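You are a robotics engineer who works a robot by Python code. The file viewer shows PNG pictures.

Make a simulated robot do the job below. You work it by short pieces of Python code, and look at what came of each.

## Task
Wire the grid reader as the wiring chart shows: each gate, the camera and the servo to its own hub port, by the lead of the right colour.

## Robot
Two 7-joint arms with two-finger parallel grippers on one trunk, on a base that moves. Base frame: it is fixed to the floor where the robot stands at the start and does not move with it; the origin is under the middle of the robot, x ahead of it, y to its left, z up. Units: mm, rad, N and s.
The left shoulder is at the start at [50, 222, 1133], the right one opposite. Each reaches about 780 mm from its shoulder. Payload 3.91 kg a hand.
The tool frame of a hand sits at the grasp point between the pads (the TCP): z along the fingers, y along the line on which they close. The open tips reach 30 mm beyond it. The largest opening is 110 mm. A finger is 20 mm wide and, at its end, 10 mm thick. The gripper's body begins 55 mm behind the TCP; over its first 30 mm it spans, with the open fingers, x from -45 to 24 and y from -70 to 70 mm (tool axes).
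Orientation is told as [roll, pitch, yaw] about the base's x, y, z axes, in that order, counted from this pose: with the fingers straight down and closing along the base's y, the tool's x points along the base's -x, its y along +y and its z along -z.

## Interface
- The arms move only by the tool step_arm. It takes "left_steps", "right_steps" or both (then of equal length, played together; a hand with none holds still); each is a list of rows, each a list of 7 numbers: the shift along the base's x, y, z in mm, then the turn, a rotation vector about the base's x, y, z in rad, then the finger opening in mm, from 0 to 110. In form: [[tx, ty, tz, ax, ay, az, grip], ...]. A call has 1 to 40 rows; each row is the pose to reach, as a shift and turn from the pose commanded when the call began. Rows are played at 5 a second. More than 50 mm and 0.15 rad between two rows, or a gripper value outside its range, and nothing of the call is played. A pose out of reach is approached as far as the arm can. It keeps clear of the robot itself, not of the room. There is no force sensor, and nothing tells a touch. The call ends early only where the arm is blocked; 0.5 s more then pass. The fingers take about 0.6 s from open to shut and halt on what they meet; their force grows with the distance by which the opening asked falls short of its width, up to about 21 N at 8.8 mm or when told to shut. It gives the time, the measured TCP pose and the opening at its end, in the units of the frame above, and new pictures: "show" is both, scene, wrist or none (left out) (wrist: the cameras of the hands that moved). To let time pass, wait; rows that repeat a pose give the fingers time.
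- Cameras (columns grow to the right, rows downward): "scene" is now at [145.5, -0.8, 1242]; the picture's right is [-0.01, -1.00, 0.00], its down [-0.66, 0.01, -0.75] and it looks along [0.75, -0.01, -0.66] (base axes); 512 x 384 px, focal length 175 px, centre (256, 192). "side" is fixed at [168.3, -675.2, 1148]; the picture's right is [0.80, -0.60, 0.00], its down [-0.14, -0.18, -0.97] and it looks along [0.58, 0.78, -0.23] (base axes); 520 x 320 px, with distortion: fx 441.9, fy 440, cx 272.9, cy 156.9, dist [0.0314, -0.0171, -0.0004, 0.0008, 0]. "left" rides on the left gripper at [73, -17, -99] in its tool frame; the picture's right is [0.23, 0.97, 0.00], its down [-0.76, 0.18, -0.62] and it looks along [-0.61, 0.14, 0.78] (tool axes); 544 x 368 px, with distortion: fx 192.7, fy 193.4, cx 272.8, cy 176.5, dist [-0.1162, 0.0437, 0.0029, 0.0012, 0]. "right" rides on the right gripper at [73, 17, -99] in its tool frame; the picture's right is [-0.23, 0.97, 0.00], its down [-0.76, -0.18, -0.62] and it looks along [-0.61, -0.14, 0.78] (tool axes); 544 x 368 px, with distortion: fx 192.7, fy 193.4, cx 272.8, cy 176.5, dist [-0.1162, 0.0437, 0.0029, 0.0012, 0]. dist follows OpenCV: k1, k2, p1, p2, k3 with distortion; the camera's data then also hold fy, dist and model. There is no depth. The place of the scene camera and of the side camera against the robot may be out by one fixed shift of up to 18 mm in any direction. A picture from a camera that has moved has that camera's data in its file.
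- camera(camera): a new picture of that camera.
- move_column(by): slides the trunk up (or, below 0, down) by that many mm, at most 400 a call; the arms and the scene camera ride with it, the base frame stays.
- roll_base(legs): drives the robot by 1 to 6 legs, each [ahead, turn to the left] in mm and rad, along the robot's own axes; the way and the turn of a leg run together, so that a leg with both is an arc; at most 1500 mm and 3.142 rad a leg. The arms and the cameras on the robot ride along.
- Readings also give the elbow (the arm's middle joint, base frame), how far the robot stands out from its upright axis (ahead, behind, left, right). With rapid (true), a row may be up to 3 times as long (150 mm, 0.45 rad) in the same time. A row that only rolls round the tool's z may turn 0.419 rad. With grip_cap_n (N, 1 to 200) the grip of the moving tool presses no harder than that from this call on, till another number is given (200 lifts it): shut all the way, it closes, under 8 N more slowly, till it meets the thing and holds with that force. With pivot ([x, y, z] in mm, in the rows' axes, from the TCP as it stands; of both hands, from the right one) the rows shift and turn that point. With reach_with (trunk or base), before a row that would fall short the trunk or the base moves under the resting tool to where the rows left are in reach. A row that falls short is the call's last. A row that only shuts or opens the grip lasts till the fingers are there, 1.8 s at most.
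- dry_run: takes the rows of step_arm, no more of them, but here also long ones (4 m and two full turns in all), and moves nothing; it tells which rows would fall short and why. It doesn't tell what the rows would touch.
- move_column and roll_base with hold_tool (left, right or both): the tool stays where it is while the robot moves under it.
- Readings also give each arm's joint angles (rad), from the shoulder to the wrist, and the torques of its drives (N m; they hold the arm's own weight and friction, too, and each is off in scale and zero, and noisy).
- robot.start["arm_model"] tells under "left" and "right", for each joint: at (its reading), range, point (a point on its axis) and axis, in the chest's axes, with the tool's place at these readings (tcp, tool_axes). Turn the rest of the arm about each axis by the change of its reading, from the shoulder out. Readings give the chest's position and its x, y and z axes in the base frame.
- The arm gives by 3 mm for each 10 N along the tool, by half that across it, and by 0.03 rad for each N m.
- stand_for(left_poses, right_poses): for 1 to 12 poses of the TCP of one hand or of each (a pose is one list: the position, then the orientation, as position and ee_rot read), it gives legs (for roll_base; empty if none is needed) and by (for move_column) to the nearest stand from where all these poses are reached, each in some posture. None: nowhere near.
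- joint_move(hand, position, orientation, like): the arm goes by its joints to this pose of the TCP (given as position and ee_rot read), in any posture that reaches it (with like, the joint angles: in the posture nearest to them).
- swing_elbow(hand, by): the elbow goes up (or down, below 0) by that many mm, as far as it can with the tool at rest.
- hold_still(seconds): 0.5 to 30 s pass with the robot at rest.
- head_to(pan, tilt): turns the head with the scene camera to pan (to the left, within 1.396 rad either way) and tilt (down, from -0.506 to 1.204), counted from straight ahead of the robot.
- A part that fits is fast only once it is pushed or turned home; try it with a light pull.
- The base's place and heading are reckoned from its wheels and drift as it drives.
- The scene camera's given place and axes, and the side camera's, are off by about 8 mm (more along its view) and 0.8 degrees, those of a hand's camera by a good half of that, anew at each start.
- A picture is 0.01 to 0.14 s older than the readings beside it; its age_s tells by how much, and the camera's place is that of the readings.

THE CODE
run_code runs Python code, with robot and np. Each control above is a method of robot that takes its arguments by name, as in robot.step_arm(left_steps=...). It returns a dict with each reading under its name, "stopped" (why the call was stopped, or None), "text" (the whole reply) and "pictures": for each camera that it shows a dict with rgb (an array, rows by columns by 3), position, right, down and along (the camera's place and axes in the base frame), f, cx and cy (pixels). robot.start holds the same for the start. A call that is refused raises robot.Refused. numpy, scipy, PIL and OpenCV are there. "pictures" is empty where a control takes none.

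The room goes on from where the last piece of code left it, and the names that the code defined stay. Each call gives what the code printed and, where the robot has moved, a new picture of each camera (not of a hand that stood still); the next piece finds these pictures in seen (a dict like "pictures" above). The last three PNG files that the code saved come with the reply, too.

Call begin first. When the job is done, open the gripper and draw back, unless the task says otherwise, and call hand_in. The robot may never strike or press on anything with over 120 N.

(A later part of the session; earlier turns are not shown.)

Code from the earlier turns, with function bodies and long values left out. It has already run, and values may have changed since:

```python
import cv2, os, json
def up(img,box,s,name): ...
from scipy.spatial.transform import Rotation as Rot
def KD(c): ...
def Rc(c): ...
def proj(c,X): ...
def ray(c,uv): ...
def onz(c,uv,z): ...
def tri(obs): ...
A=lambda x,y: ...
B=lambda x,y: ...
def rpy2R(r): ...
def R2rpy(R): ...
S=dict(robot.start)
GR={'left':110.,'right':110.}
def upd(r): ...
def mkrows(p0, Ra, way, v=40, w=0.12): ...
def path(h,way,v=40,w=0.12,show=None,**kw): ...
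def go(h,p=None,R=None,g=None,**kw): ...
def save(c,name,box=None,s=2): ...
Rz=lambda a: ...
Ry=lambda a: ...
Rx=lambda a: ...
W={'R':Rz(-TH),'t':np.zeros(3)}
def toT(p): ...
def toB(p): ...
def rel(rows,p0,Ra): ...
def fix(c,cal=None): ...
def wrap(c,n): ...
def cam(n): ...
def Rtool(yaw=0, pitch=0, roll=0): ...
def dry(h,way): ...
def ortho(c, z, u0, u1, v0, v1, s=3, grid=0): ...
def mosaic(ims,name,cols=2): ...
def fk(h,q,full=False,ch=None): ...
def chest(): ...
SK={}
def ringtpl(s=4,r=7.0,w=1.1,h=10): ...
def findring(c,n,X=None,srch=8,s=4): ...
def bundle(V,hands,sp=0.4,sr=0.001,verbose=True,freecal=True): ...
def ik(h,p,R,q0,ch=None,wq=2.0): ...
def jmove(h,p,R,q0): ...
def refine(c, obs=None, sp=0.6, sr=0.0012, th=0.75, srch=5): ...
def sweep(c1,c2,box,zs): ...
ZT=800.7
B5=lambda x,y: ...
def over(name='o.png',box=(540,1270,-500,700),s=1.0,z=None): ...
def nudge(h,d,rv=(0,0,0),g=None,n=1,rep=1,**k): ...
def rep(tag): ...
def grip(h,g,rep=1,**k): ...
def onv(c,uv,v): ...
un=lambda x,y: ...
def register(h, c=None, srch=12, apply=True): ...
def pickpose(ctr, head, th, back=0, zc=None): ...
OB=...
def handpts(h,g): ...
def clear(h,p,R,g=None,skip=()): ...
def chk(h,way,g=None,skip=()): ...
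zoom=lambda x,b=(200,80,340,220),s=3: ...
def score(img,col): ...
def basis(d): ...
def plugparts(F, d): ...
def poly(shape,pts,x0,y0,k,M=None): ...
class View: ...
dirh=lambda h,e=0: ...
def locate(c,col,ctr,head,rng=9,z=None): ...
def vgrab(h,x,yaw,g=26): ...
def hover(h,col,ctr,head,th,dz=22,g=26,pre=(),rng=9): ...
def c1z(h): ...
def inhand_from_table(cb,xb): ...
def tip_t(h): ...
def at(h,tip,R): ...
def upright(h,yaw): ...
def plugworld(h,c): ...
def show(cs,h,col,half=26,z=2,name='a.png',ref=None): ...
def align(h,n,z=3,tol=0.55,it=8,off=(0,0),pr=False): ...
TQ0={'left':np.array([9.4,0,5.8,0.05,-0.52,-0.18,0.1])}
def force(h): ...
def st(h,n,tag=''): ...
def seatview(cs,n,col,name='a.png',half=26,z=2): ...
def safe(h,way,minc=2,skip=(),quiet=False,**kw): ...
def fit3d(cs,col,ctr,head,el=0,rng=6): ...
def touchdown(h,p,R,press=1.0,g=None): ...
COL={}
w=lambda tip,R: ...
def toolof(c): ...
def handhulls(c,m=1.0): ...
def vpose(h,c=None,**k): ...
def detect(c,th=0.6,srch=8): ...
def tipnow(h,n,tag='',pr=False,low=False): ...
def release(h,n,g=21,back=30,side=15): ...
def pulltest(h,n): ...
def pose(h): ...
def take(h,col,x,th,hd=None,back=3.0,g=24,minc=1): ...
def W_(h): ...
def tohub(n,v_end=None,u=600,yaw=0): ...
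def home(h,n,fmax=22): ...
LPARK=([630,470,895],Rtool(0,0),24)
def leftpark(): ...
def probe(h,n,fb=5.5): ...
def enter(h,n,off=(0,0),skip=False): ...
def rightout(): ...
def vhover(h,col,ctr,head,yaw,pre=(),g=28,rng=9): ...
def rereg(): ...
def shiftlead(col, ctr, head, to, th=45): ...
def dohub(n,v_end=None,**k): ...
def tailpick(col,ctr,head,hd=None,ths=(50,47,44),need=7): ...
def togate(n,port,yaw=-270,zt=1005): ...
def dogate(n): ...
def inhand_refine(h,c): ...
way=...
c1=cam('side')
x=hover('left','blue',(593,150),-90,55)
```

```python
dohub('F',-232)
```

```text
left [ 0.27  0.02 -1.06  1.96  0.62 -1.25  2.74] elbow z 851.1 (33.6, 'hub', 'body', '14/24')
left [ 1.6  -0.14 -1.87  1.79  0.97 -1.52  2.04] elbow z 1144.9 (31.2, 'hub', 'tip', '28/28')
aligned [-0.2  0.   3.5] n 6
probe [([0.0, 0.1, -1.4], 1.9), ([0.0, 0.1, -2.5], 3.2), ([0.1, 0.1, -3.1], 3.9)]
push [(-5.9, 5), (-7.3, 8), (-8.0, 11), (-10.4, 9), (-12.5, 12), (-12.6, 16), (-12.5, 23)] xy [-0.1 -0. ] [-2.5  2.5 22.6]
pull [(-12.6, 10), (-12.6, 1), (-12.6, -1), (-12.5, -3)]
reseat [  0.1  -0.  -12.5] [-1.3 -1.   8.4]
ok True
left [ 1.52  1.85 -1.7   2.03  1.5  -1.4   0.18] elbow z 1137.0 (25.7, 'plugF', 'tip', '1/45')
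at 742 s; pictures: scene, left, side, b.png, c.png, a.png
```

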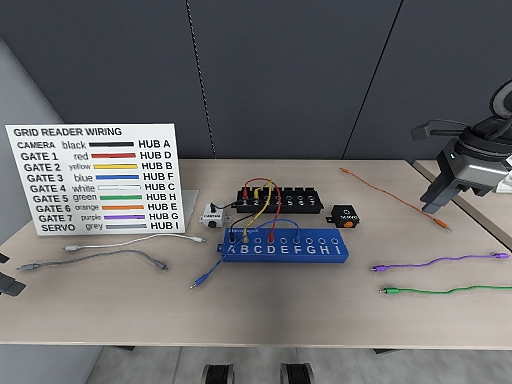

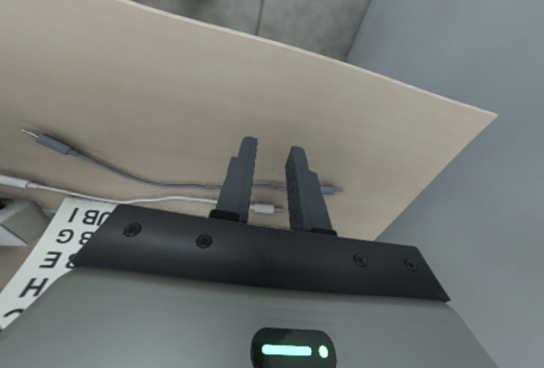

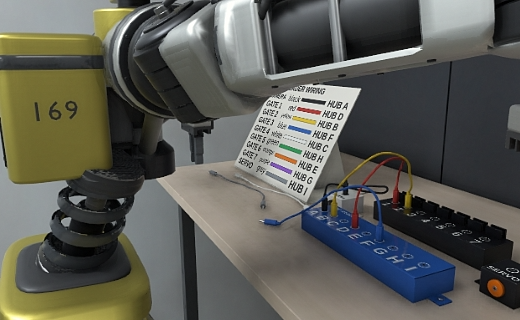

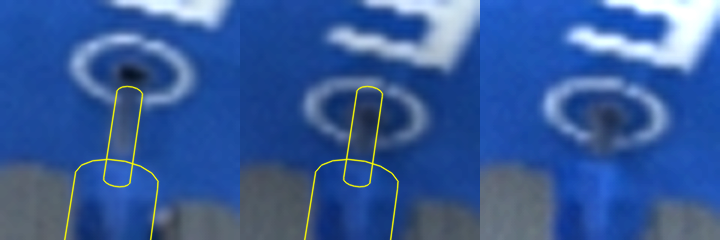

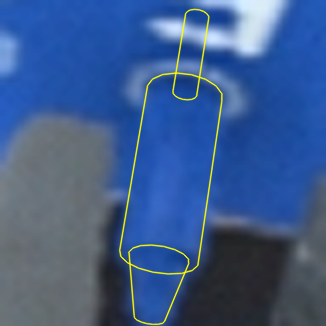

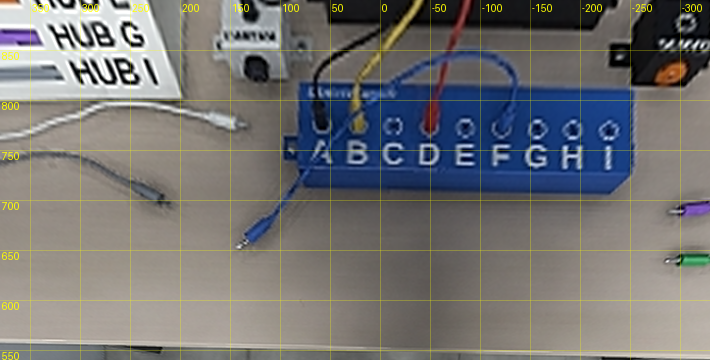

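```python
def tohub(n,v_end=None,u=595,yaw=0):
    w=W_('left'); Ru=upright('left',yaw); s=SK[n]
    if v_end is not None:
        F=plugworld('left',cam('left'))[0]; R=Rtool(62,-35); safe('left',[w([u,max(v_end+10,F[1]-90),822],R),w([u,v_end,822],R)],v=25)
    F=plugworld('left',cam('left'))[0]
    safe('left',[w([F[0]+25,0.6*F[1]+0.4*s[1],850],Rtool(55,-12)),w([690,0.2*F[1]+0.8*s[1],868],Rtool(30,24)),w(s+[-28,0,26],Ru),w(s+[0,0,14],Ru)],v=18,w=0.1)
def retail(col,ctr,head,to,hd2=97,th=25):
    p,R=pickpose(ctr,head,th)
    safe('right',[([650,min(-170,ctr[1]-220),990],Rtool(-95,-20),30),([630,ctr[1]-60,940],Rtool(-75,-25),30),(p+[0,0,30],R,30)],v=30)
    c=refine(cam('right')); x,q,im=locate(c,col,ctr,head); print('plug',x,q)
    if q<0.6: mosaic([im],'a.png',1); raise RuntimeError('not found')
    p,R=pickpose(x[:2],x[2],th,back=6,zc=ZT+0.5); safe('right',[(p+[0,0,8],R,24),(p,R,24)],v=6); grip('right',0); print('gap',S['right_finger_gap'])
    if S['right_finger_gap']<8: raise RuntimeError('missed')
    p2,R2=pickpose(to,hd2,th,back=6,zc=ZT+0.8)
    safe('right',[(p+[0,0,6],R),(p2+[0,0,6],R2),(p2,R2)],v=12); grip('right',18); grip('right',34); nudge('right',[0,0,30],n=3)
    c=refine(cam('right')); x,q,im=locate(c,col,to,hd2+8); print('now',x,q); mosaic([cv2.resize(im,(260,260))],'a.png',1); return x
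x=retail('blue',(667,123),130,(600,95))
for th in(50,47):
    p,R=pickpose(x[:2],x[2]-4,th,back=4); print(th,clear('right',p,R,24))
```

```text
right [ 1.53  0.01 -1.86  1.59 -1.28  0.96 -0.83] elbow z 1119.7 (37.5, 'plugA', 'body', '39/39')
plug [669.478 121.111 130.903] 0.95
right [ 1.48  0.01 -1.9   1.54 -1.31  0.94 -0.89] elbow z 1102.9 (16.7, 'plugA', 'body', '3/3')
gap 10.9
off target right [-3.057  0.091  1.685] 0.007
time: 750.5
left_position: [695.1, 367.0, 894.2]
left_ee_rot: [0.003, 0.002, -0.162]
left_finger_gap: 24.3
left_joint angles: [1.522, 1.852, -1.696, 2.033, 1.503, -1.412, 0.183]
left_joint torques: [2.41, 0.19, 6.75, -0.22, 0.02, 0.02, 0.14]
left_elbow: [423.1, 443.2, 1131.9]
right_position: [604.9, -8.2, 834.6]
right_ee_rot: [0.005, 0.434, -1.601]
right_finger_gap: 10.9
right_joint angles: [1.595, 0.063, -2.049, 2.063, -2.004, 0.744, 0.475]
right_joint torques: [11.27, 0.53, 7.4, 0.92, -0.04, -0.45, 0.01]
right_elbow: [665.0, -341.4, 1128.4]
right joints allow a turn about the tool's z of: [3
right [ 1.6   0.06 -2.05  2.06 -2.    0.74  0.48] elbow z 1128.4 (18.4, 'plugA', 'body', '4/8')
now [589.893  85.498  92.161] 0.25
50 [(20.3, 'table', 'finger'), (49.8, 'hub', 'body'), (88.5, 'plugB', 'body')]
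47 [(21.5, 'table', 'finger'), (49.9, 'hub', 'body'), (88.6, 'plugB', 'body')]
at 753 s; pictures: scene, right, side, a.png
```

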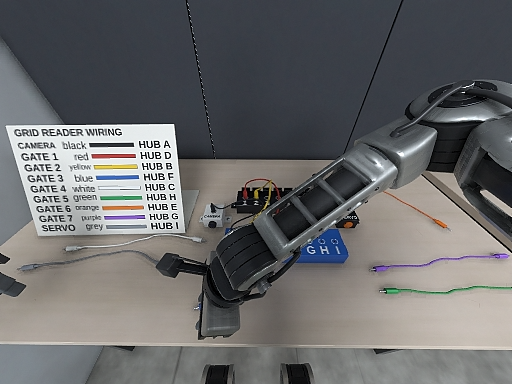

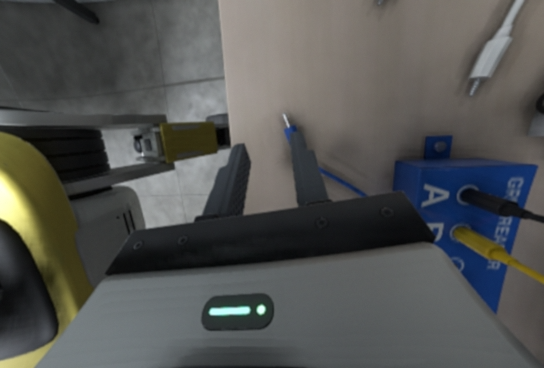

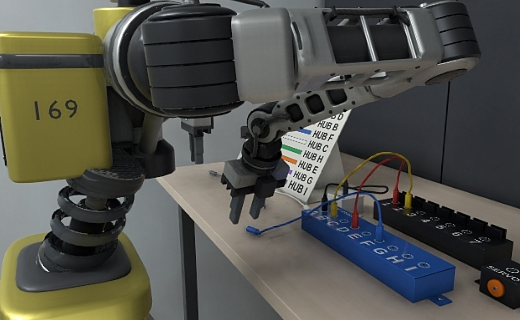

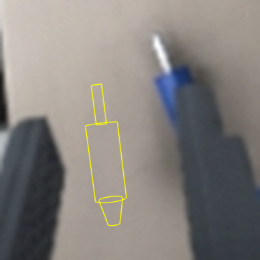

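```python
def tailpick(col,ctr,head,ths=(50,47,44),need=14,direct=False,rng=9):
    p,R=pickpose(ctr,min(head-8,108),48)
    pre=[] if direct else [([650,min(-170,ctr[1]-220),990],Rtool(-95,-20),44),([620,ctr[1]-100,945],Rtool(-85,-45),44)]
    safe('right',pre+[(p+[0,0,35],R,44)],v=30)
    c=refine(cam('right')); x,q,im=locate(c,col,ctr,head,rng); print('plug',x,q)
    if q<0.6: mosaic([im],'a.png',1); raise RuntimeError('not found')
    best=None
    for mis in(4,10,16,22,28):
        for th in ths:
            p,R=pickpose(x[:2],x[2]-mis,th,back=4); k=clear('right',p,R,24)
            if k[0][0]>=need: best=(mis,th); break
        if best: break
    print('mismatch, lean',best,k)
    if not best: raise RuntimeError('no room')
    return take('right',col,x,th,hd=x[2]-mis,back=3.5+(50-th)*0.25,g=24+mis*0.35)
cl=tailpick('blue',(614,103),112,direct=True)
```

```text
right [ 1.56  0.29 -2.1   2.05 -1.91  0.28  0.08] elbow z 1124.3 (28.3, 'hub', 'body', '5/5')
plug [626.182 104.588 109.894] 0.93
mismatch, lean (22, 50) [(14.0, 'hub', 'body'), (20.3, 'table', 'finger'), (53.1, 'plugA', 'body')]
off target right [-2.368  1.96  -0.444] 0.003
time: 758.4
left_position: [695.1, 366.9, 894.3]
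left_ee_rot: [0.003, 0.002, -0.162]
left_finger_gap: 24.3
left_joint angles: [1.543, 1.85, -1.733, 2.03, 1.491, -1.398, 0.183]
left_joint torques: [2.16, -0.03, 6.66, -0.15, 0.04, 0.06, 0.15]
left_elbow: [420.0, 442.2, 1137.7]
right_position: [629.7, -11.2, 840.0]
right_ee_rot: [-0.002, 0.87, -1.767]
right_finger_gap: 31.8
right_joint angles: [1.145, 0.422, -1.84, 2.112, -2.489, 0.593, 0.463]
right_joint torques: [10.35, 0.57, 7.69, 3.2, -0.2, -0.78, 0.07]
right_elbow: [599.9, -437.3, 1014.0]
right joints allow a turn about the tool's z of: [3.4
right [ 1.14  0.42 -1.84  2.11 -2.49  0.59  0.46] elbow z 1014.0 (14.3, 'hub', 'body', '4/4')
again [626.336 103.3   108.19 ] 0.97 0
C1 z 800.6 [626.171 103.824 109.752] 0.92
gap 11.3
raw in hand [ 4.592 -4.895 37.72 ] [ 0.597 -0.371  0.711]
in hand refine [ 1.114 -0.06 ] 0.99
front face ahead of finger corner 4.1
at 762 s; pictures: scene, right, side, a.png
```

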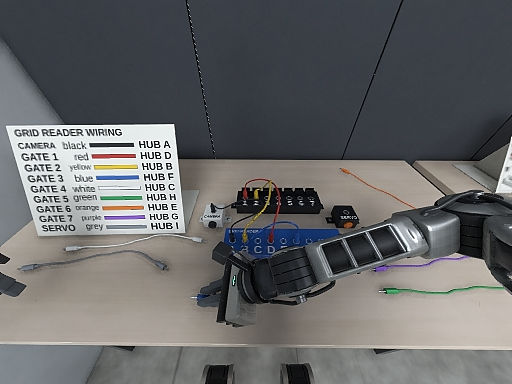

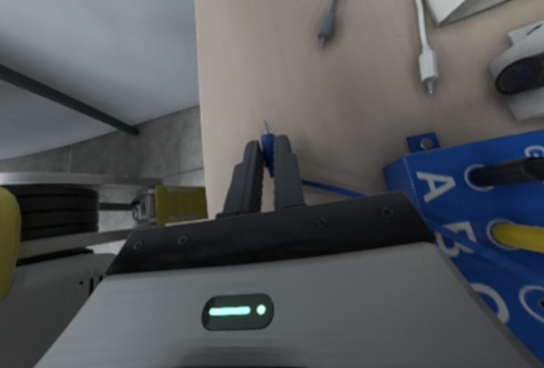

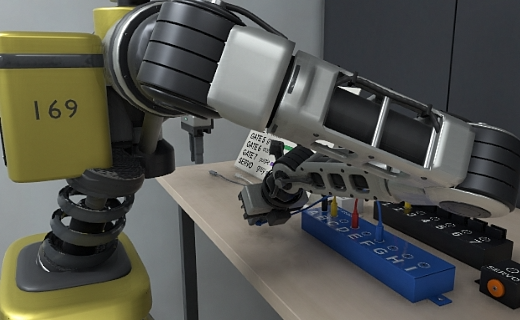

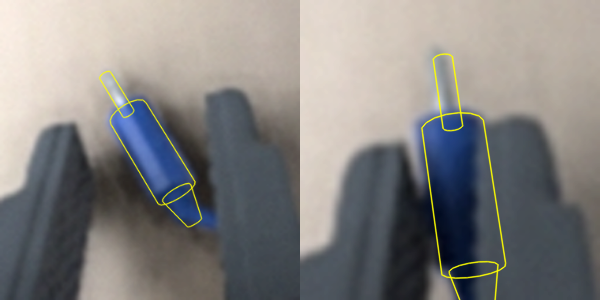

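```python
togate('3','F')
c=refine(cam('right')); print(c['n'],list(c.get('obs',[]))); print(show([c],'right','blue',half=30,z=1.1),SK['3'])
```

```text
right [ 1.85  0.29 -1.55  1.67 -1.34  1.63  1.39] elbow z 1218.3 (26.4, 'hub', 'body', '1/28')
right [ 1.36  0.48 -1.51  1.16 -1.12  1.06  2.06] elbow z 1078.4 (17.3, 'flags', 'tip', '27/27')
4 ['C', '3', '4', '5']
(array([911.472, -46.124, 853.229]), array([-0.001, -0.001, -1.   ])) [911.45  -45.935 839.6  ]
at 773 s; pictures: scene, right, side, a.png
```

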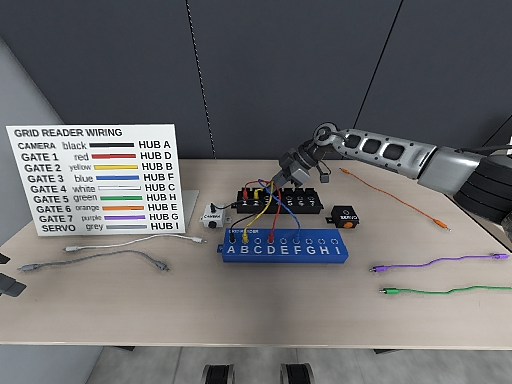

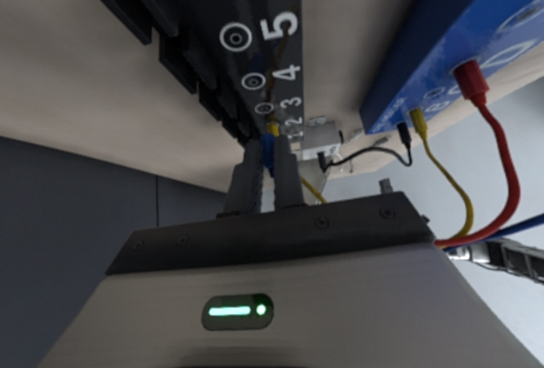

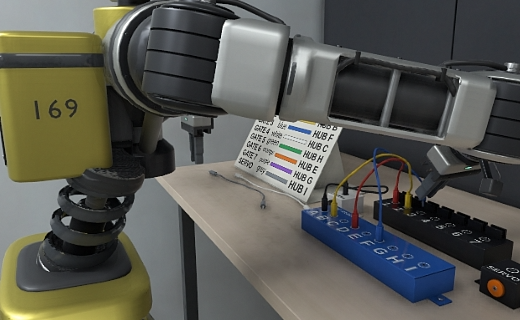

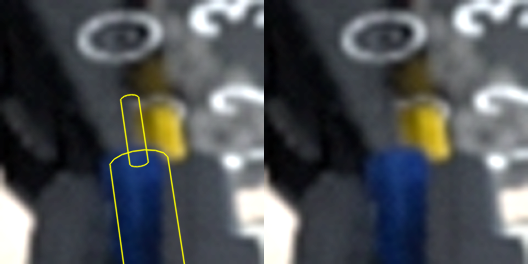

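```python
dogate('3'); over('a.png',(540,950,-250,600),1.0)
```

```text
aligned [-0.  -0.4  4.8] n 2
probe [([0.0, -0.7, 0.7], 4.6), ([0.1, -0.6, 0.6], 8.2)]
search 0 0 [ 0.2 -0.5  0.6] [-1.3 -2.1  8.5]
search 1 0 [ 0.2 -0.5  0.6] [-0.9 -1.2  7.4]
search -1 0 [ 0.3 -0.3  0.6] [-1.4 -2.4  7.6]
search 0 0.9 [ 0.3 -0.1  0.6] [-1.5 -2.9  8.5]
search 0 -0.9 [0.5 0.3 0.4] [ 0.3 -0.9  7.5]
search 2 0 [0.3 0.2 0.4] [-0.2  0.6  7. ]
search 1.3 0.9 [0.4 0.2 0.4] [-0.2  0.6  7.5]
search 1.3 -0.9 [0.4 0.2 0.5] [0.8 1.4 5.1]
search -1.3 -0.9 [ 0.3 -0.2  0.7] [ 0.3 -3.2  8.3]
search -1.3 0.9 [0.6 0.5 0.2] [-1.1 -3.5  7.7]
search -2 0 [0.6 0.6 0.2] [-1.5 -4.1  8.4]
search 0 0 [0.5 0.5 0.4] [-1.4 -1.4  7.6]
ok False
at 783 s; pictures: scene, right, side, b.png, a.png
```

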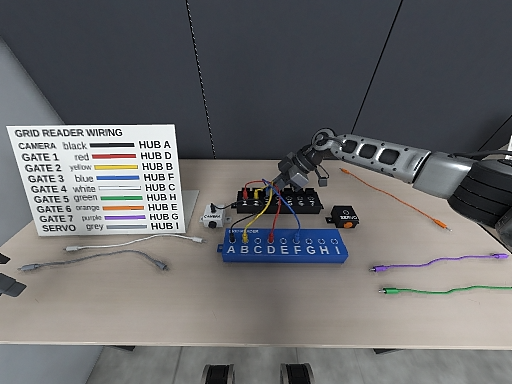

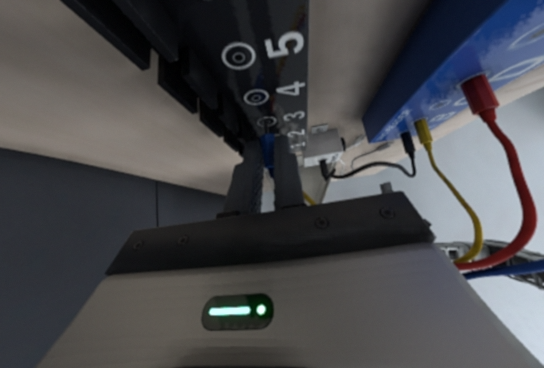

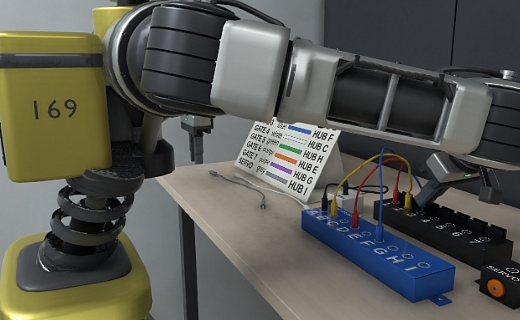

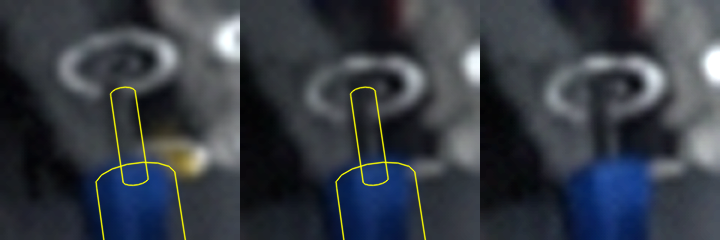

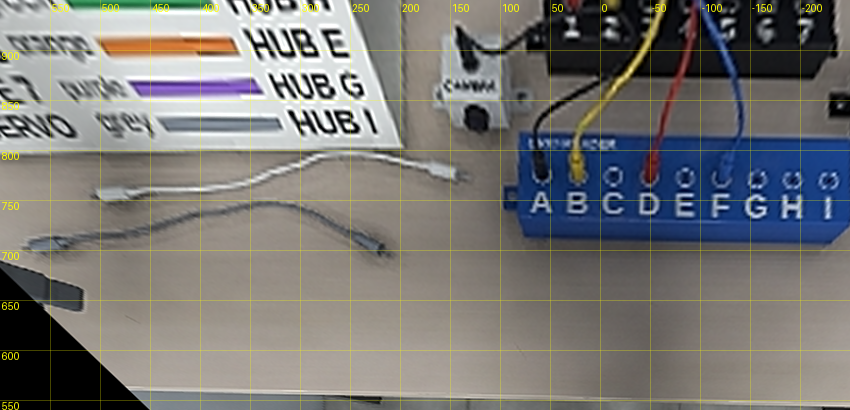

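```python
def enter(h,n,offs=None,tq=True):
    T=[]; c0=None
    e,c=tipnow(h,n); R=toolof(c)[1]; a=-R[:,2]*[1,1,0]; a/=np.linalg.norm(a); b=np.cross([0,0,1],a)
    offs=offs or [(0,0),(1.1,0),(-1.1,0),(0.6,.8),(0.6,-.8),(2,0),(-.7,-.8),(-.7,.8)]
    for j,(s,t) in enumerate(offs):
        off=s*a+t*b
        if e[2]<2: nudge(h,[0,0,7],n=2)
        for zt in((8,8,4,4,4) if j==0 and tq else (4,4,4)):
            e,c=tipnow(h,n); T.append(S[h+'_joint torques']); r=e-off-[0,0,zt]
            if zt==4 and np.hypot(*r[:2])<0.4 and abs(r[2])<1.5: break
            d=plugworld(h,c)[1]; rv=np.cross(d,[0,0,-1.]); r=r*[.8,.8,1]
            if np.linalg.norm(rv)>0.012: nudge(h,-r,rv,n=2,pivot=[float(x) for x in W['R'].T@(toolof(c)[1]@tip_t(h))])
            else: nudge(h,-r,n=2)
        else: e,c=tipnow(h,n); r=e-off; T.append(S[h+'_joint torques'])
        if tq and j==0: TQ0[h]=np.mean(T[1:],0)
        print('try',(s,t),e.round(1),'n',c['n']); c0=c
        nudge(h,[-r[0]*.6,-r[1]*.6,-e[2]-2.3],n=3)
        ok,e,c=probe(h,n)
        if ok: break
    ims=[]
    for cc in(c0,c):
        F,d=plugworld(h,cc); v=View(cc,F+8*d,COL[h],half=20,k=4); ims+=[v.draw(F,d,1.3)]
    ims.append(np.clip(cv2.resize(v.rgb,None,fx=1.3,fy=1.3)*min(2.5,130/v.rgb.mean()),0,255).astype(np.uint8)); mosaic(ims,'b.png',3)
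    return ok
def dogate(n,**k):
    ok=enter('right',n,**k)
    if ok: ok=home('right',n)
    print('ok',ok)
    if ok: release('right',n); rightout()
dogate('3',offs=[(1.4,-0.4),(2.2,-.4),(0.5,-.8),(-1,-.5)],tq=False)
```

```text
try (1.4, -0.4) [-0.5 -1.4  4.8] n 3
probe [([-0.6, -1.9, 0.7], 4.2), ([-0.6, -1.9, 0.7], 6.1)]
try (2.2, -0.4) [-0.6 -2.   4.6] n 3
probe [([-0.4, -2.0, 0.5], 5.0), ([-0.2, -1.6, 0.1], 8.1)]
try (0.5, -0.8) [-0.3 -1.3  3.8] n 3
probe [([-0.4, -0.4, 0.8], 3.6), ([-0.4, -0.2, 0.6], 7.7)]
try (-1, -0.5) [-0.7  0.8  4.4] n 3
probe [([-0.6, 0.7, 0.6], 5.2), ([-0.3, 3.4, -2.2], 2.9), ([-0.3, 3.1, -2.9], 3.4), ([-0.2, 3.4, -5.3], 3.3)]
push [(-6.5, 4), (-6.5, 8), (-7.6, 11), (-8.7, 14), (-9.1, 16), (-12.6, 14), (-12.7, 18), (-12.9, 23)] xy [-0.1  3. ] [-4.  -2.8 22.9]
pull [(-13.0, 14), (-13.3, 6), (-13.0, 2), (-12.8, 0), (-12.9, -2), (-12.9, -3)]
reseat [ -0.5   2.  -12.7] [-0.3  1.6  7.2]
ok True
right [ 1.68  0.72 -1.56  1.48 -1.32  1.69  1.4 ] elbow z 1167.9 (20.5, 'flags', 'tip', '1/16')
right [ 1.59  1.3  -1.49  1.87 -1.54  1.66 -0.48] elbow z 1143.9 (121.1, 'servo', 'tip', '11/17')
at 815 s; pictures: scene, right, side, b.png, c.png
```

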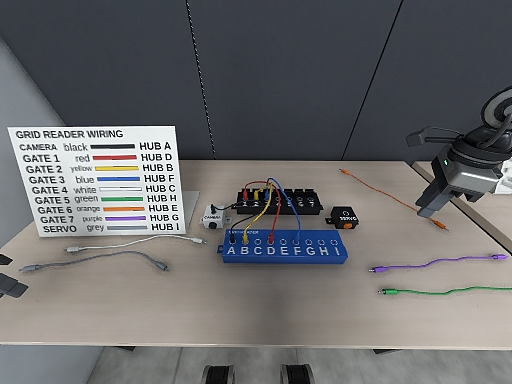

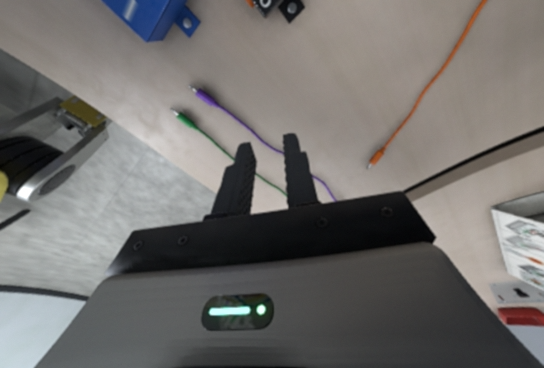

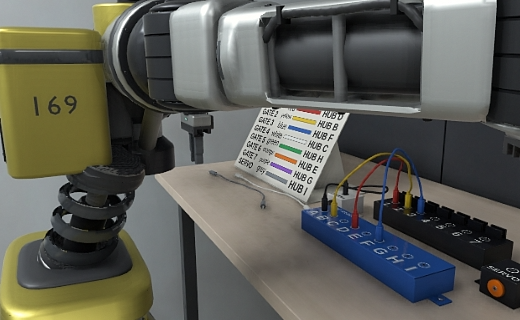

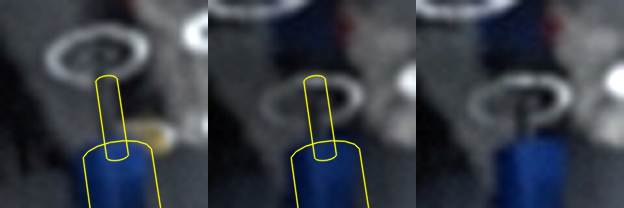

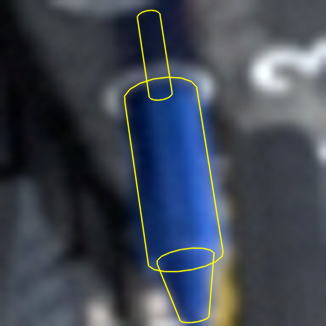

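```python
OFFS=[(0,0),(-2,0),(2,0),(-3.5,0),(3.5,0),(-1,1.2),(-1,-1.2),(1,1.2),(1,-1.2)]
for hd,th in((-100,0),(-80,20),(-70,30),(-60,30)):
    p,R=pickpose((777,155),hd,th); print(hd,th,clear('left',p,R,32))
p,R=pickpose((777,155),-72,22)
safe('left',[([650,300,920],Rtool(60,-10),32),(p+[-15,0,60],R,32),(p+[0,0,28],R,32)],v=30)
c=refine(cam('left')); x,q,im=locate(c,'white',(777,155),-100); print(x,q); mosaic([cv2.resize(im,(260,260))],'a.png',1)
```

```text
-100 0 [(5.6, 'cam', 'finger'), (12.8, 'plugcam', 'body'), (17.3, 'chart2', 'body')]
-80 20 [(-5.0, 'chart2', 'body'), (-1.1, 'chart1', 'body'), (5.9, 'cam', 'finger')]
-70 30 [(-5.3, 'chart1', 'body'), (-0.9, 'chart2', 'body'), (7.6, 'cam', 'tip')]
-60 30 [(2.9, 'chart2', 'body'), (4.4, 'chart1', 'body'), (8.5, 'cam', 'tip')]
left [ 1.41  0.98 -1.74  1.96  1.48 -0.96  2.84] elbow z 1109.5 (2.7, 'chart2', 'body', '28/28')
[ 778.212  156.384 -105.793] 0.83
at 820 s; pictures: scene, left, side, a.png
```

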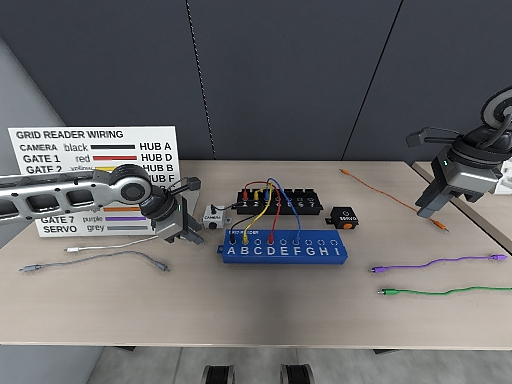

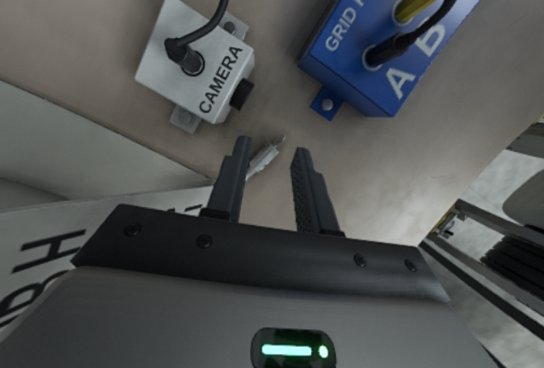

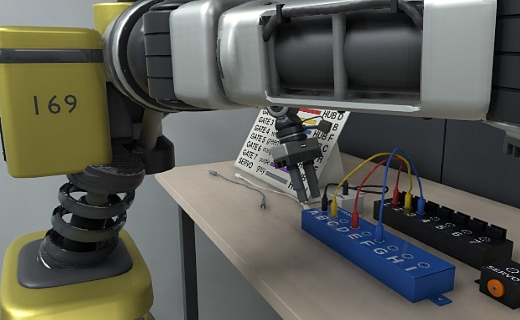

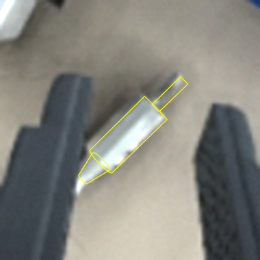

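```python
nudge('left',[-20,-5,10],n=2)
p,R=pickpose(x[:2],-103,0,back=9,zc=ZT+1.5)
print(clear('left',p,R,22))
safe('left',[(p+[-8,0,35],R,22),(p+[0,0,14],R,22)],v=12)
c=refine(cam('left')); x,q,im=locate(c,'white',x[:2],x[2],4.5); pv,Rv=toolof(c); print(x,q,c['n'])
p,R=pickpose(x[:2],-103,0,back=9,zc=ZT+1.2); d=p-pv; print(d)
nudge('left',[d[0],d[1],-2]); nudge('left',[0,0,d[2]+2],n=4); grip('left',0); print(S['left_finger_gap'])
if S['left_finger_gap']>8:
    p2,R2=pickpose((595,-160),-90,0,back=9,zc=ZT+2)
    safe('left',[(p+[-5,0,25],R),([690,135,880],Rtool(60,0)),([640,20,870],Rtool(60,0)),([600,-80,850],Rtool(70,0)),(p2+[0,0,8],Rtool(80,0)),(p2,Rtool(80,0))],v=20)
    grip('left',26); nudge('left',[0,0,50],n=3); safe('left',[([640,200,905],Rtool(40,0),26)])
over('a.png',(540,900,-250,600),1.0)
```

```text
[(9.8, 'cam', 'finger'), (10.0, 'chart2', 'body'), (12.8, 'plugcam', 'body')]
left [ 1.51  0.73 -1.86  1.84  1.44 -1.27  2.48] elbow z 1123.6 (9.8, 'chart3', 'body', '6/9')
[ 778.74   157.109 -105.395] 0.79 0
[ -0.232   0.836 -15.062]
11.2
left [ 0.71 -0.26 -1.36  1.64  0.7  -1.95  3.01] elbow z 928.3 (9.1, 'chart2', 'body', '1/32')
left [ 1.11  1.12 -1.29  2.46  1.34 -1.64  2.  ] elbow z 1082.2 (53.5, 'table', 'finger', '1/25')
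at 835 s; pictures: scene, left, side, a.png
```

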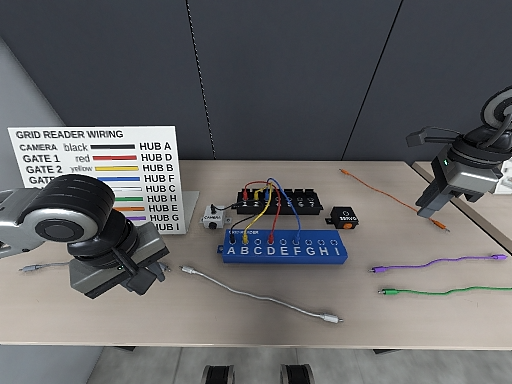

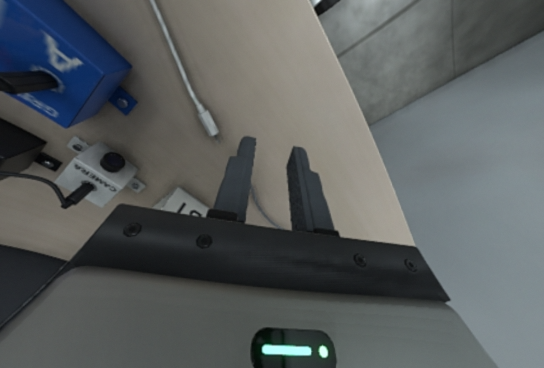

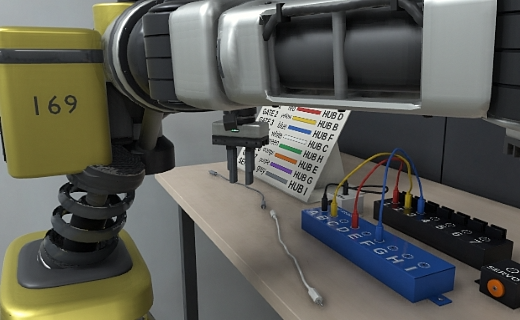

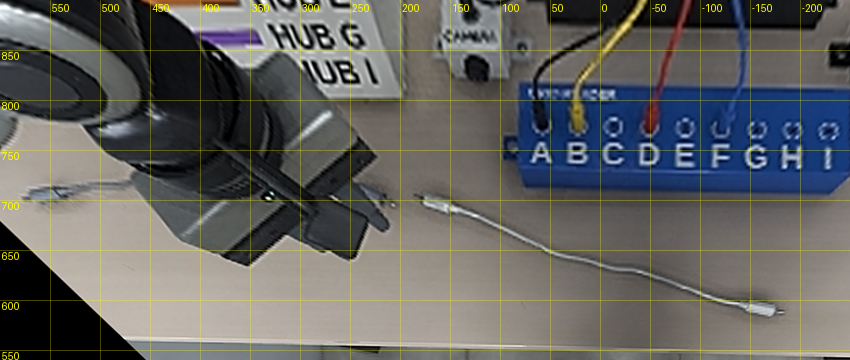

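```python
shiftlead('white',(697,163),74,(592,192),th=40)
safe('left',[([640,200,900],Rtool(50,-20),26)],quiet=True)
c=over('b.png',(540,760,-250,300),1.0)
x=hover('left','white',(590,-150),-95,55,rng=14)
```

```text
left [ 0.97  1.16 -1.35  1.94  1.93 -1.08  1.82] elbow z 1067.3 (27.2, 'chart1', 'body', '28/28')
plug [695.256 162.157  72.514] 0.8
gap 11.3
left [ 0.74  1.57 -1.45  2.33  1.78 -0.64  1.95] elbow z 1127.4 (23.0, 'chart0', 'body', '1/10')
[(18.2, 'table', 'finger', '27/27'), (37.1, 'hub', 'body', '27/27'), (52.4, 'plugA', 'body', '12/27')] every row is in reach
[0.456, 0.367, -1.225, 2.103, 0.869, -0.941, 2.812]
plug [ 594.574 -145.858  -90.16 ] 0.71 rings 2
at 849 s; pictures: scene, left, side, b.png, a.png
```

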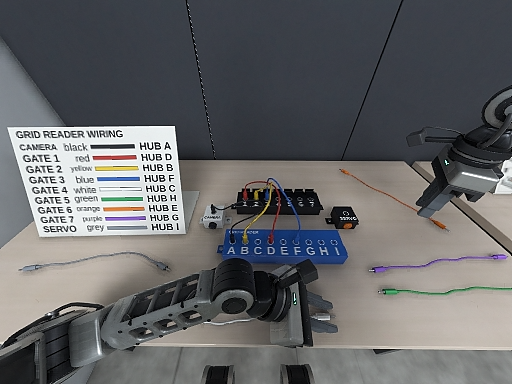

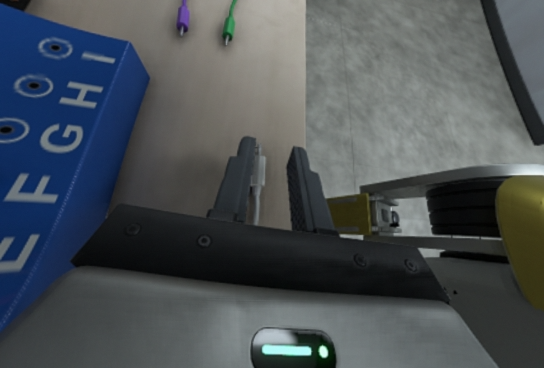

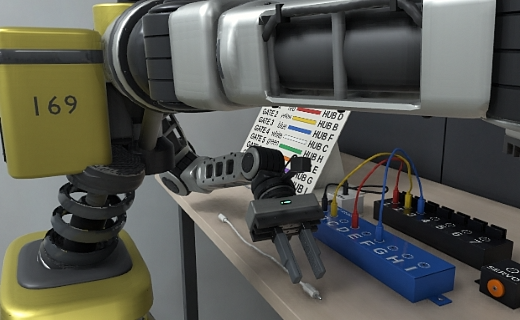

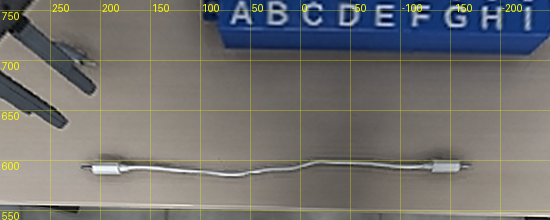

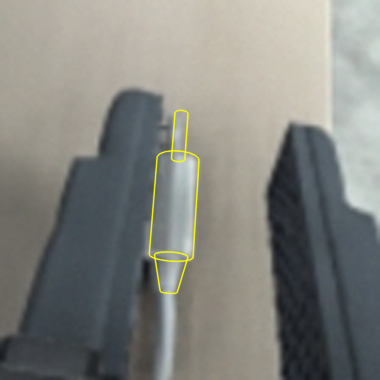

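```python
print(toT(S['left_elbow']))
safe('left',[([620,-100,930],Rtool(70,-35),26),([680,80,1030],Rtool(30,0),26)],v=30)
upd(robot.roll_base(legs=[[-250,0]])); print(pose('left')[0],chest()[0])
q=np.array([1.6,0.45,-1.6,1.5,-1.5,0.35,-1.6]); p,R=fk('left',q); print(p,R2rpy(R),R[:,2])
t=dry('left',[(p,R)])['text']; print(t)
if t.startswith('every'):
    safe('left',[(p,R)]); qn=np.array(S['left_joint angles']); print(qn)
    qf=qn.copy(); qf[4]-=np.pi*np.sign(qn[4]); qf[5]*=-1; qf[6]-=np.pi*np.sign(qn[6]); print('flip',qf)
```

```text
[539.346 298.127 887.1  ]
left [ 1.64  0.59 -1.34  2.17  1.76 -1.76  2.12] elbow z 1165.0 (37.6, 'hub', 'body', '1/22')
[ 427.369   75.408 1031.6  ] [ 107.982  -13.942 1142.7  ]
[ 681.374  -74.928 1078.893] [-1.207  0.016  0.512] [ 0.453 -0.817 -0.356]
every row is in reach
left [ 1.27  0.38 -1.12  1.5   1.34 -0.67  1.5 ] elbow z 1066.3 (169.3, 'plugB', 'body', '20/20')
[ 1.267  0.38  -1.119  1.496  1.339 -0.668  1.496]
flip [ 1.267  0.38  -1.119  1.496 -1.803  0.668 -1.646]
at 857 s; pictures: scene, right, left, side
```

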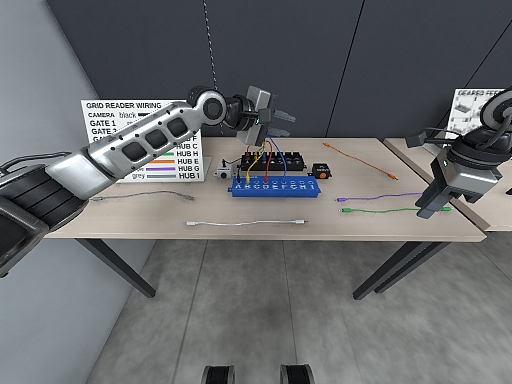

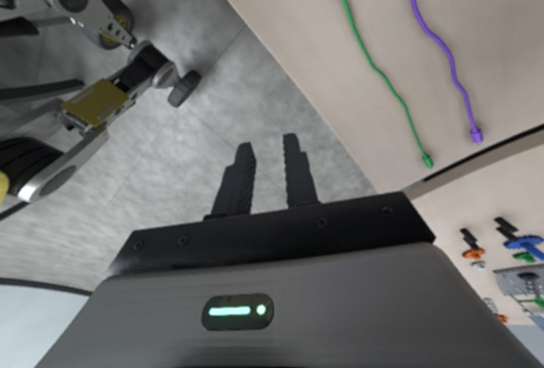

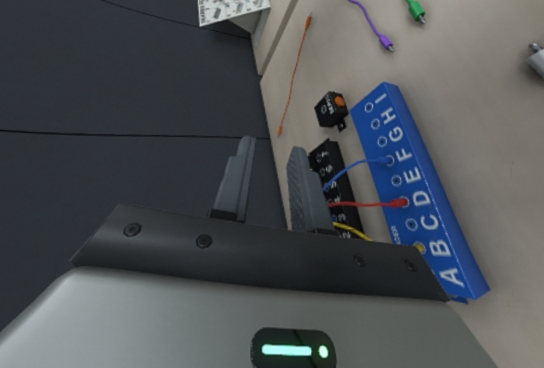

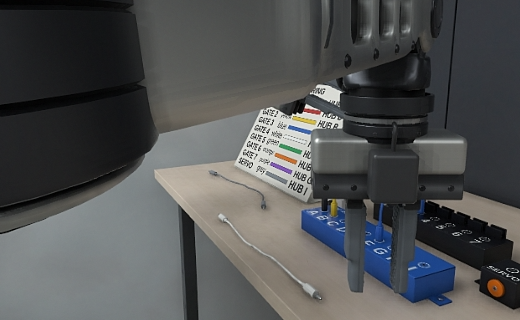

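```python
upd(robot.roll_base(legs=[[-100,0]])); p,R=pose('left')
try: r=jmove('left',p,R,qf); print(chest()[0],p)
except robot.Refused as e: print('refused',e)
```

```text
ik [ 1.269  0.383 -1.118  1.497 -1.8    0.671 -1.647] 0.0001500667418183955
[1.461, 0.44, -1.412, 1.494, -1.649, 0.469, -1.588] [ 582.108  -75.614 1077.8  ]
[   6.9    -15.148 1145.3  ] [ 582.748  -75.816 1078.5  ]
at 863 s; pictures: scene, right, left, side
```

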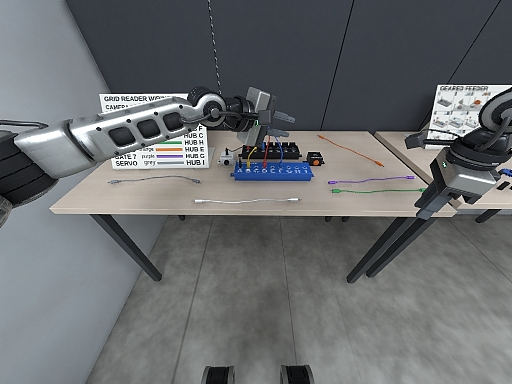

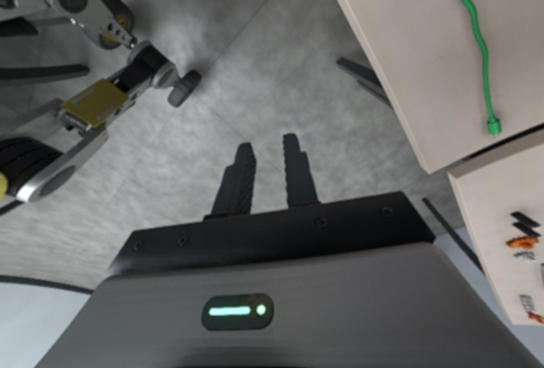

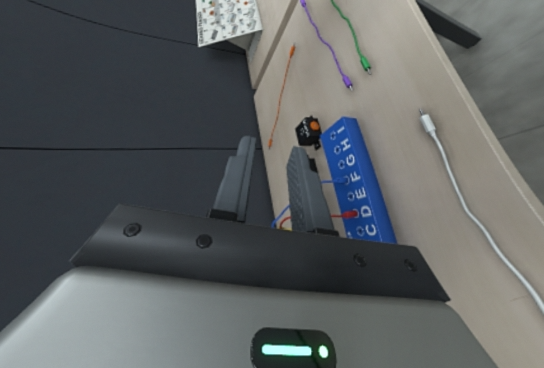

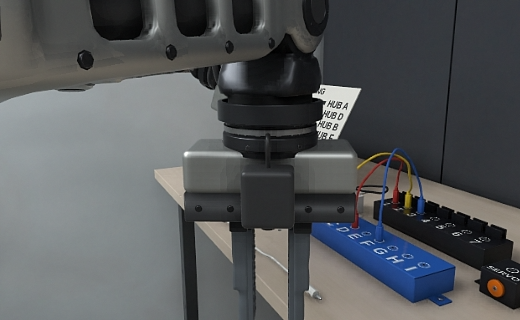

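```python
safe('left',[([420,60,1030],Rtool(30,-5)),([320,130,1000],Rtool(30,0))])
upd(robot.roll_base(legs=[[353,0]])); print(chest()[0])
rereg()
def safe(h,way,minc=2,skip=(),quiet=False,**kw):
    t=dry(h,way)['text']; k=chk(h,way,skip=skip)
    if not t.startswith('every') or k[0][0]<minc:
        raise RuntimeError(f'not moved: {k} {t[:330]}')
    path(h,way,**kw)
    if not quiet: print(h,np.round(S[h+'_joint angles'],2),'elbow',toT(S[h+'_elbow']).round(),k[0])
def path(h,way,v=40,w=0.12,show=None,**kw):
    p0,Ra=pose(h)
    way=[(p0 if a[0] is None else a[0], Ra if a[1] is None else a[1], GR[h] if len(a)<3 or a[2] is None else a[2]) for a in way]
    rows=mkrows(p0,Ra,way,v,w)
    while rows:
        ch,rows=rows[:40],rows[40:]
        a={h+'_steps':rel(ch,p0,Ra)}; a.update(kw)
        r=upd(robot.step_arm(**a)); GR[h]=ch[-1][2]
        p0,Ra=ch[-1][0],ch[-1][1]
        if r.get('stopped'): raise RuntimeError('stopped: '+str(r['stopped']))
    p,R=pose(h); e=np.linalg.norm(p-way[-1][0]); ea=np.linalg.norm(Rot.from_matrix(R@way[-1][1].T).as_rotvec())
    if e>6 or ea>0.04: raise RuntimeError(f'off target {h} {p-way[-1][0]} {ea:.3f} '+' '.join(l for l in r['text'].split('\n') if 'reach' in l or 'short' in l))
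    return r
x=hover('left','white',(594,-146),-90,55,pre=[([630,0,930],Rtool(65,-25),26)]); print(toT(S['left_elbow']))
if x is not None: cl=take('left','white',x,55)
```

```text
left [ 1.85  0.83 -1.68  2.29 -1.36  1.52 -1.17] elbow z 1202.1 (229.2, 'plugF', 'tip', '1/24')
[ 360.155  -14.557 1143.2  ]
off target right [ 3.098  0.937 -2.4  ] 0.007
time: 870.8
left_position: [689.3, 22.2, 1002.0]
left_ee_rot: [0.003, 0.007, 0.359]
left_finger_gap: 26.1
left_joint angles: [1.845, 0.824, -1.688, 2.286, -1.368, 1.515, -1.173]
left_joint torques: [9.02, -0.59, 5.91, -1.37, 0.05, 0.01, 0.11]
left_elbow: [681.0, 308.2, 1205.4]
right_position: [791.9, -326.4, 997.6]
right_ee_rot: [0.002, 0.43, -3.123]
right_finger_gap: 24.1
right_joint angles: [1.555, 0.911, -1.471, 2.019, -1.89, 1.396, 0.946]
right_joint torques: [12.09, 0.78, 8.62, 0.36, -0.39, -0.36, 0.1]
right_elbow: [526.0, -549.6, 1147.2]
right joints allow a turn about the tool's z of: [
register ['4', '5', '6', '7', 'servo'] shift [1.7 4.7 0. ] ang 0.0081 res 0.38
right [ 1.54  1.32 -1.45  1.88 -1.55  1.66 -0.48] elbow z 1149.8 (118.2, 'servo', 'tip', '8/14')
[(18.2, 'table', 'finger', '25/25'), (43.0, 'hub', 'body', '24/25'), (67.5, 'plugD', 'body', '18/25')] every row is in reach
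[0.897, 0.435, -1.707, 2.135, -2.55, 0.625, 0.293]
plug [ 594.107 -146.666  -89.778] 0.65 rings 3
[627.431 318.157 970.4  ]
left [ 0.9   0.43 -1.73  2.11 -2.57  0.6   0.31] elbow [626. 317. 972.] (30.0, 'table', 'finger', '2/2')
again [ 594.88  -146.425  -90.648] 0.6 2
C1 z 799.4 [ 594.789 -147.111  -90.593] 0.66
gap 10.8
raw in hand [ 4.863 -0.517 39.506] [0.57  0.012 0.821]
in hand refine [-1.652  5.737] 0.64
front face ahead of finger corner 5.5
at 881 s; pictures: scene, right, left, side, a.png
```

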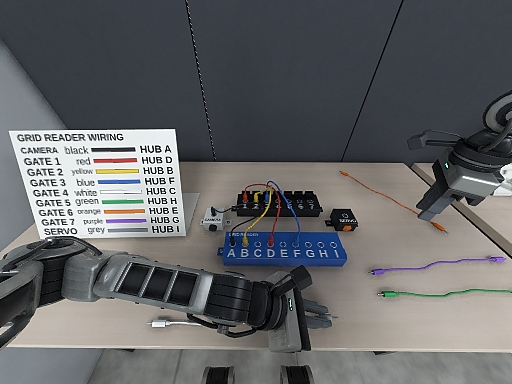

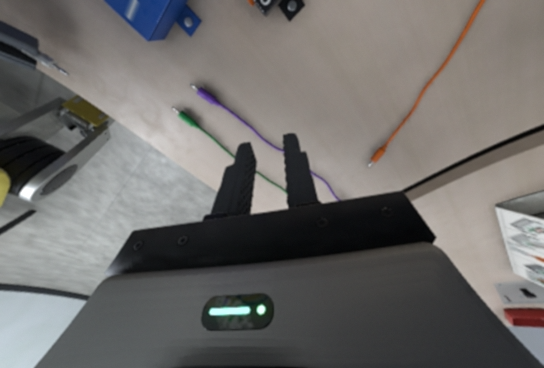

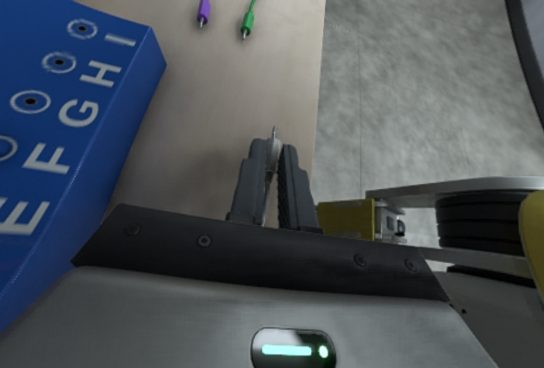

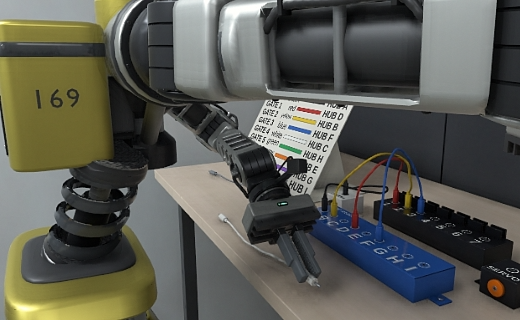

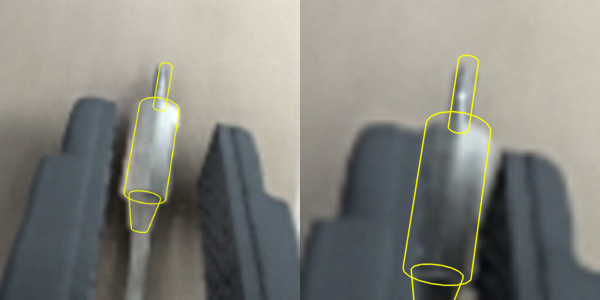

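```python
def dohub(n,v_end=None,g=19,**k):
    tohub(n,v_end,**k)
    ok=enter('left',n,offs=OFFS)
    if ok: ok=home('left',n)
    print('ok',ok)
    if ok: release('left',n,g=g); leftpark(); over('a.png',(540,900,-330,380),1.0)
def leftpark():
    p,R=pose('left')
    safe('left',[([668,p[1],912],Rtool(0,10),24),([650,max(p[1],250),905],Rtool(15,0),24),LPARK],v=35)
LPARK=([640,450,895],Rtool(30,0),24)
dohub('C')
```

```text
left [ 1.91  0.02 -2.18  2.11 -2.15  1.23 -0.86] elbow [ 696.  198. 1239.] (16.6, 'plugD', 'tip', '27/27')
try (0, 0) [-0.  -0.4  4.8] n 4
probe [([-0.7, 0.2, -1.6], 1.3), ([-1.6, 0.3, -3.5], 3.2)]
push [(-4.7, 4), (-7.7, 5), (-8.5, 8), (-10.0, 11), (-13.1, 9), (-14.4, 13), (-14.2, 17), (-14.4, 24)] xy [-0.7  0.1] [-5.8  2.5 24.1]
pull [(-14.4, 10), (-14.1, 1), (-14.4, -4)]
reseat [ -0.9   0.2 -14.3] [-5.7  1.6 12.1]
ok True
left [ 1.95  1.83 -2.13  2.04 -1.74  1.44 -2.37] elbow [ 356.  501. 1122.] (27.6, 'plugD', 'tip', '1/37')
at 913 s; pictures: scene, left, side, b.png, c.png, a.png
```

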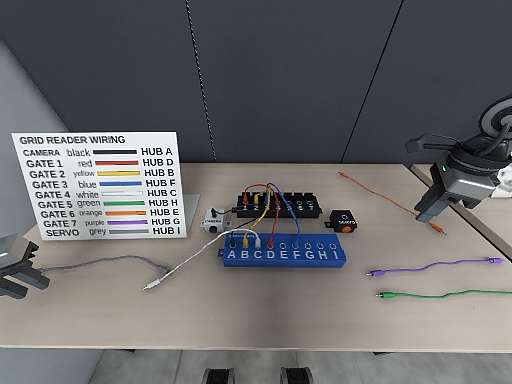

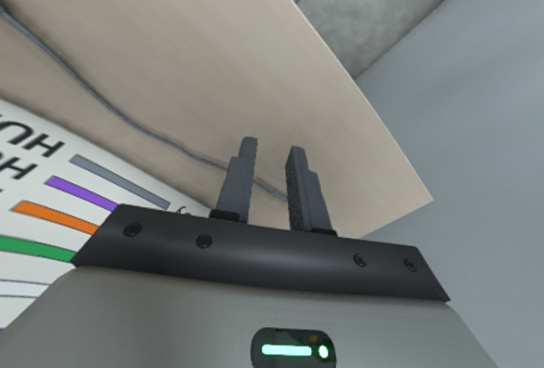

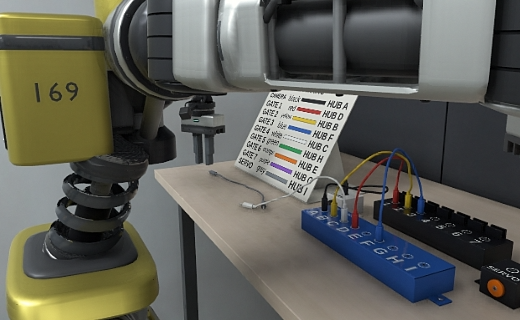

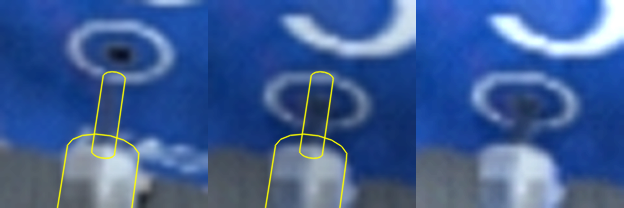

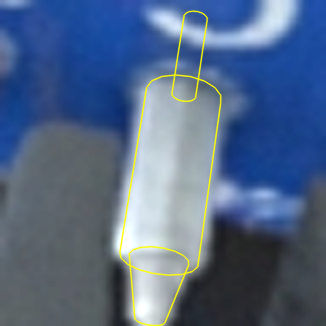

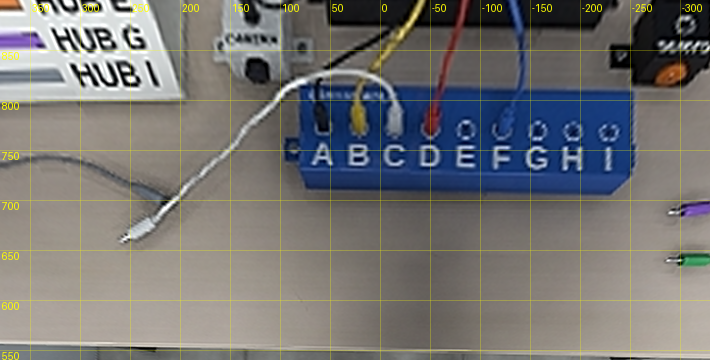

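```python
print(chest()[0])
upd(robot.move_column(by=float(1135-chest()[0][2])))
cl=tailpick('white',(670,238),122,need=10)
```

```text
[ 363.129  -13.877 1155.5  ]
right [ 1.14 -0.06 -1.56  1.43 -1.6   0.79 -0.56] elbow [ 680. -196. 1007.] (51.4, 'chart0', 'body', '46/46')
plug [669.966 239.076 123.036] 0.74
mismatch, lean (4, 50) [(18.3, 'plugA', 'wrist2'), (20.3, 'table', 'finger'), (22.0, 'chart0', 'body')]
right [ 1.05 -0.11 -1.5   1.22 -1.4   0.92 -1.  ] elbow [ 666. -181.  990.] (23.8, 'chart0', 'body', '3/3')
again [669.116 240.625 123.596] 0.63 0
C1 z 801.4 [665.04  248.324 127.223] 0.65
gap 10.8
raw in hand [10.371 -0.837 46.82 ] [ 0.632 -0.144  0.762]
in hand refine [ 3.803 -4.979] 0.53
front face ahead of finger corner 13.8
at 925 s; pictures: scene, right, left, side, a.png
```

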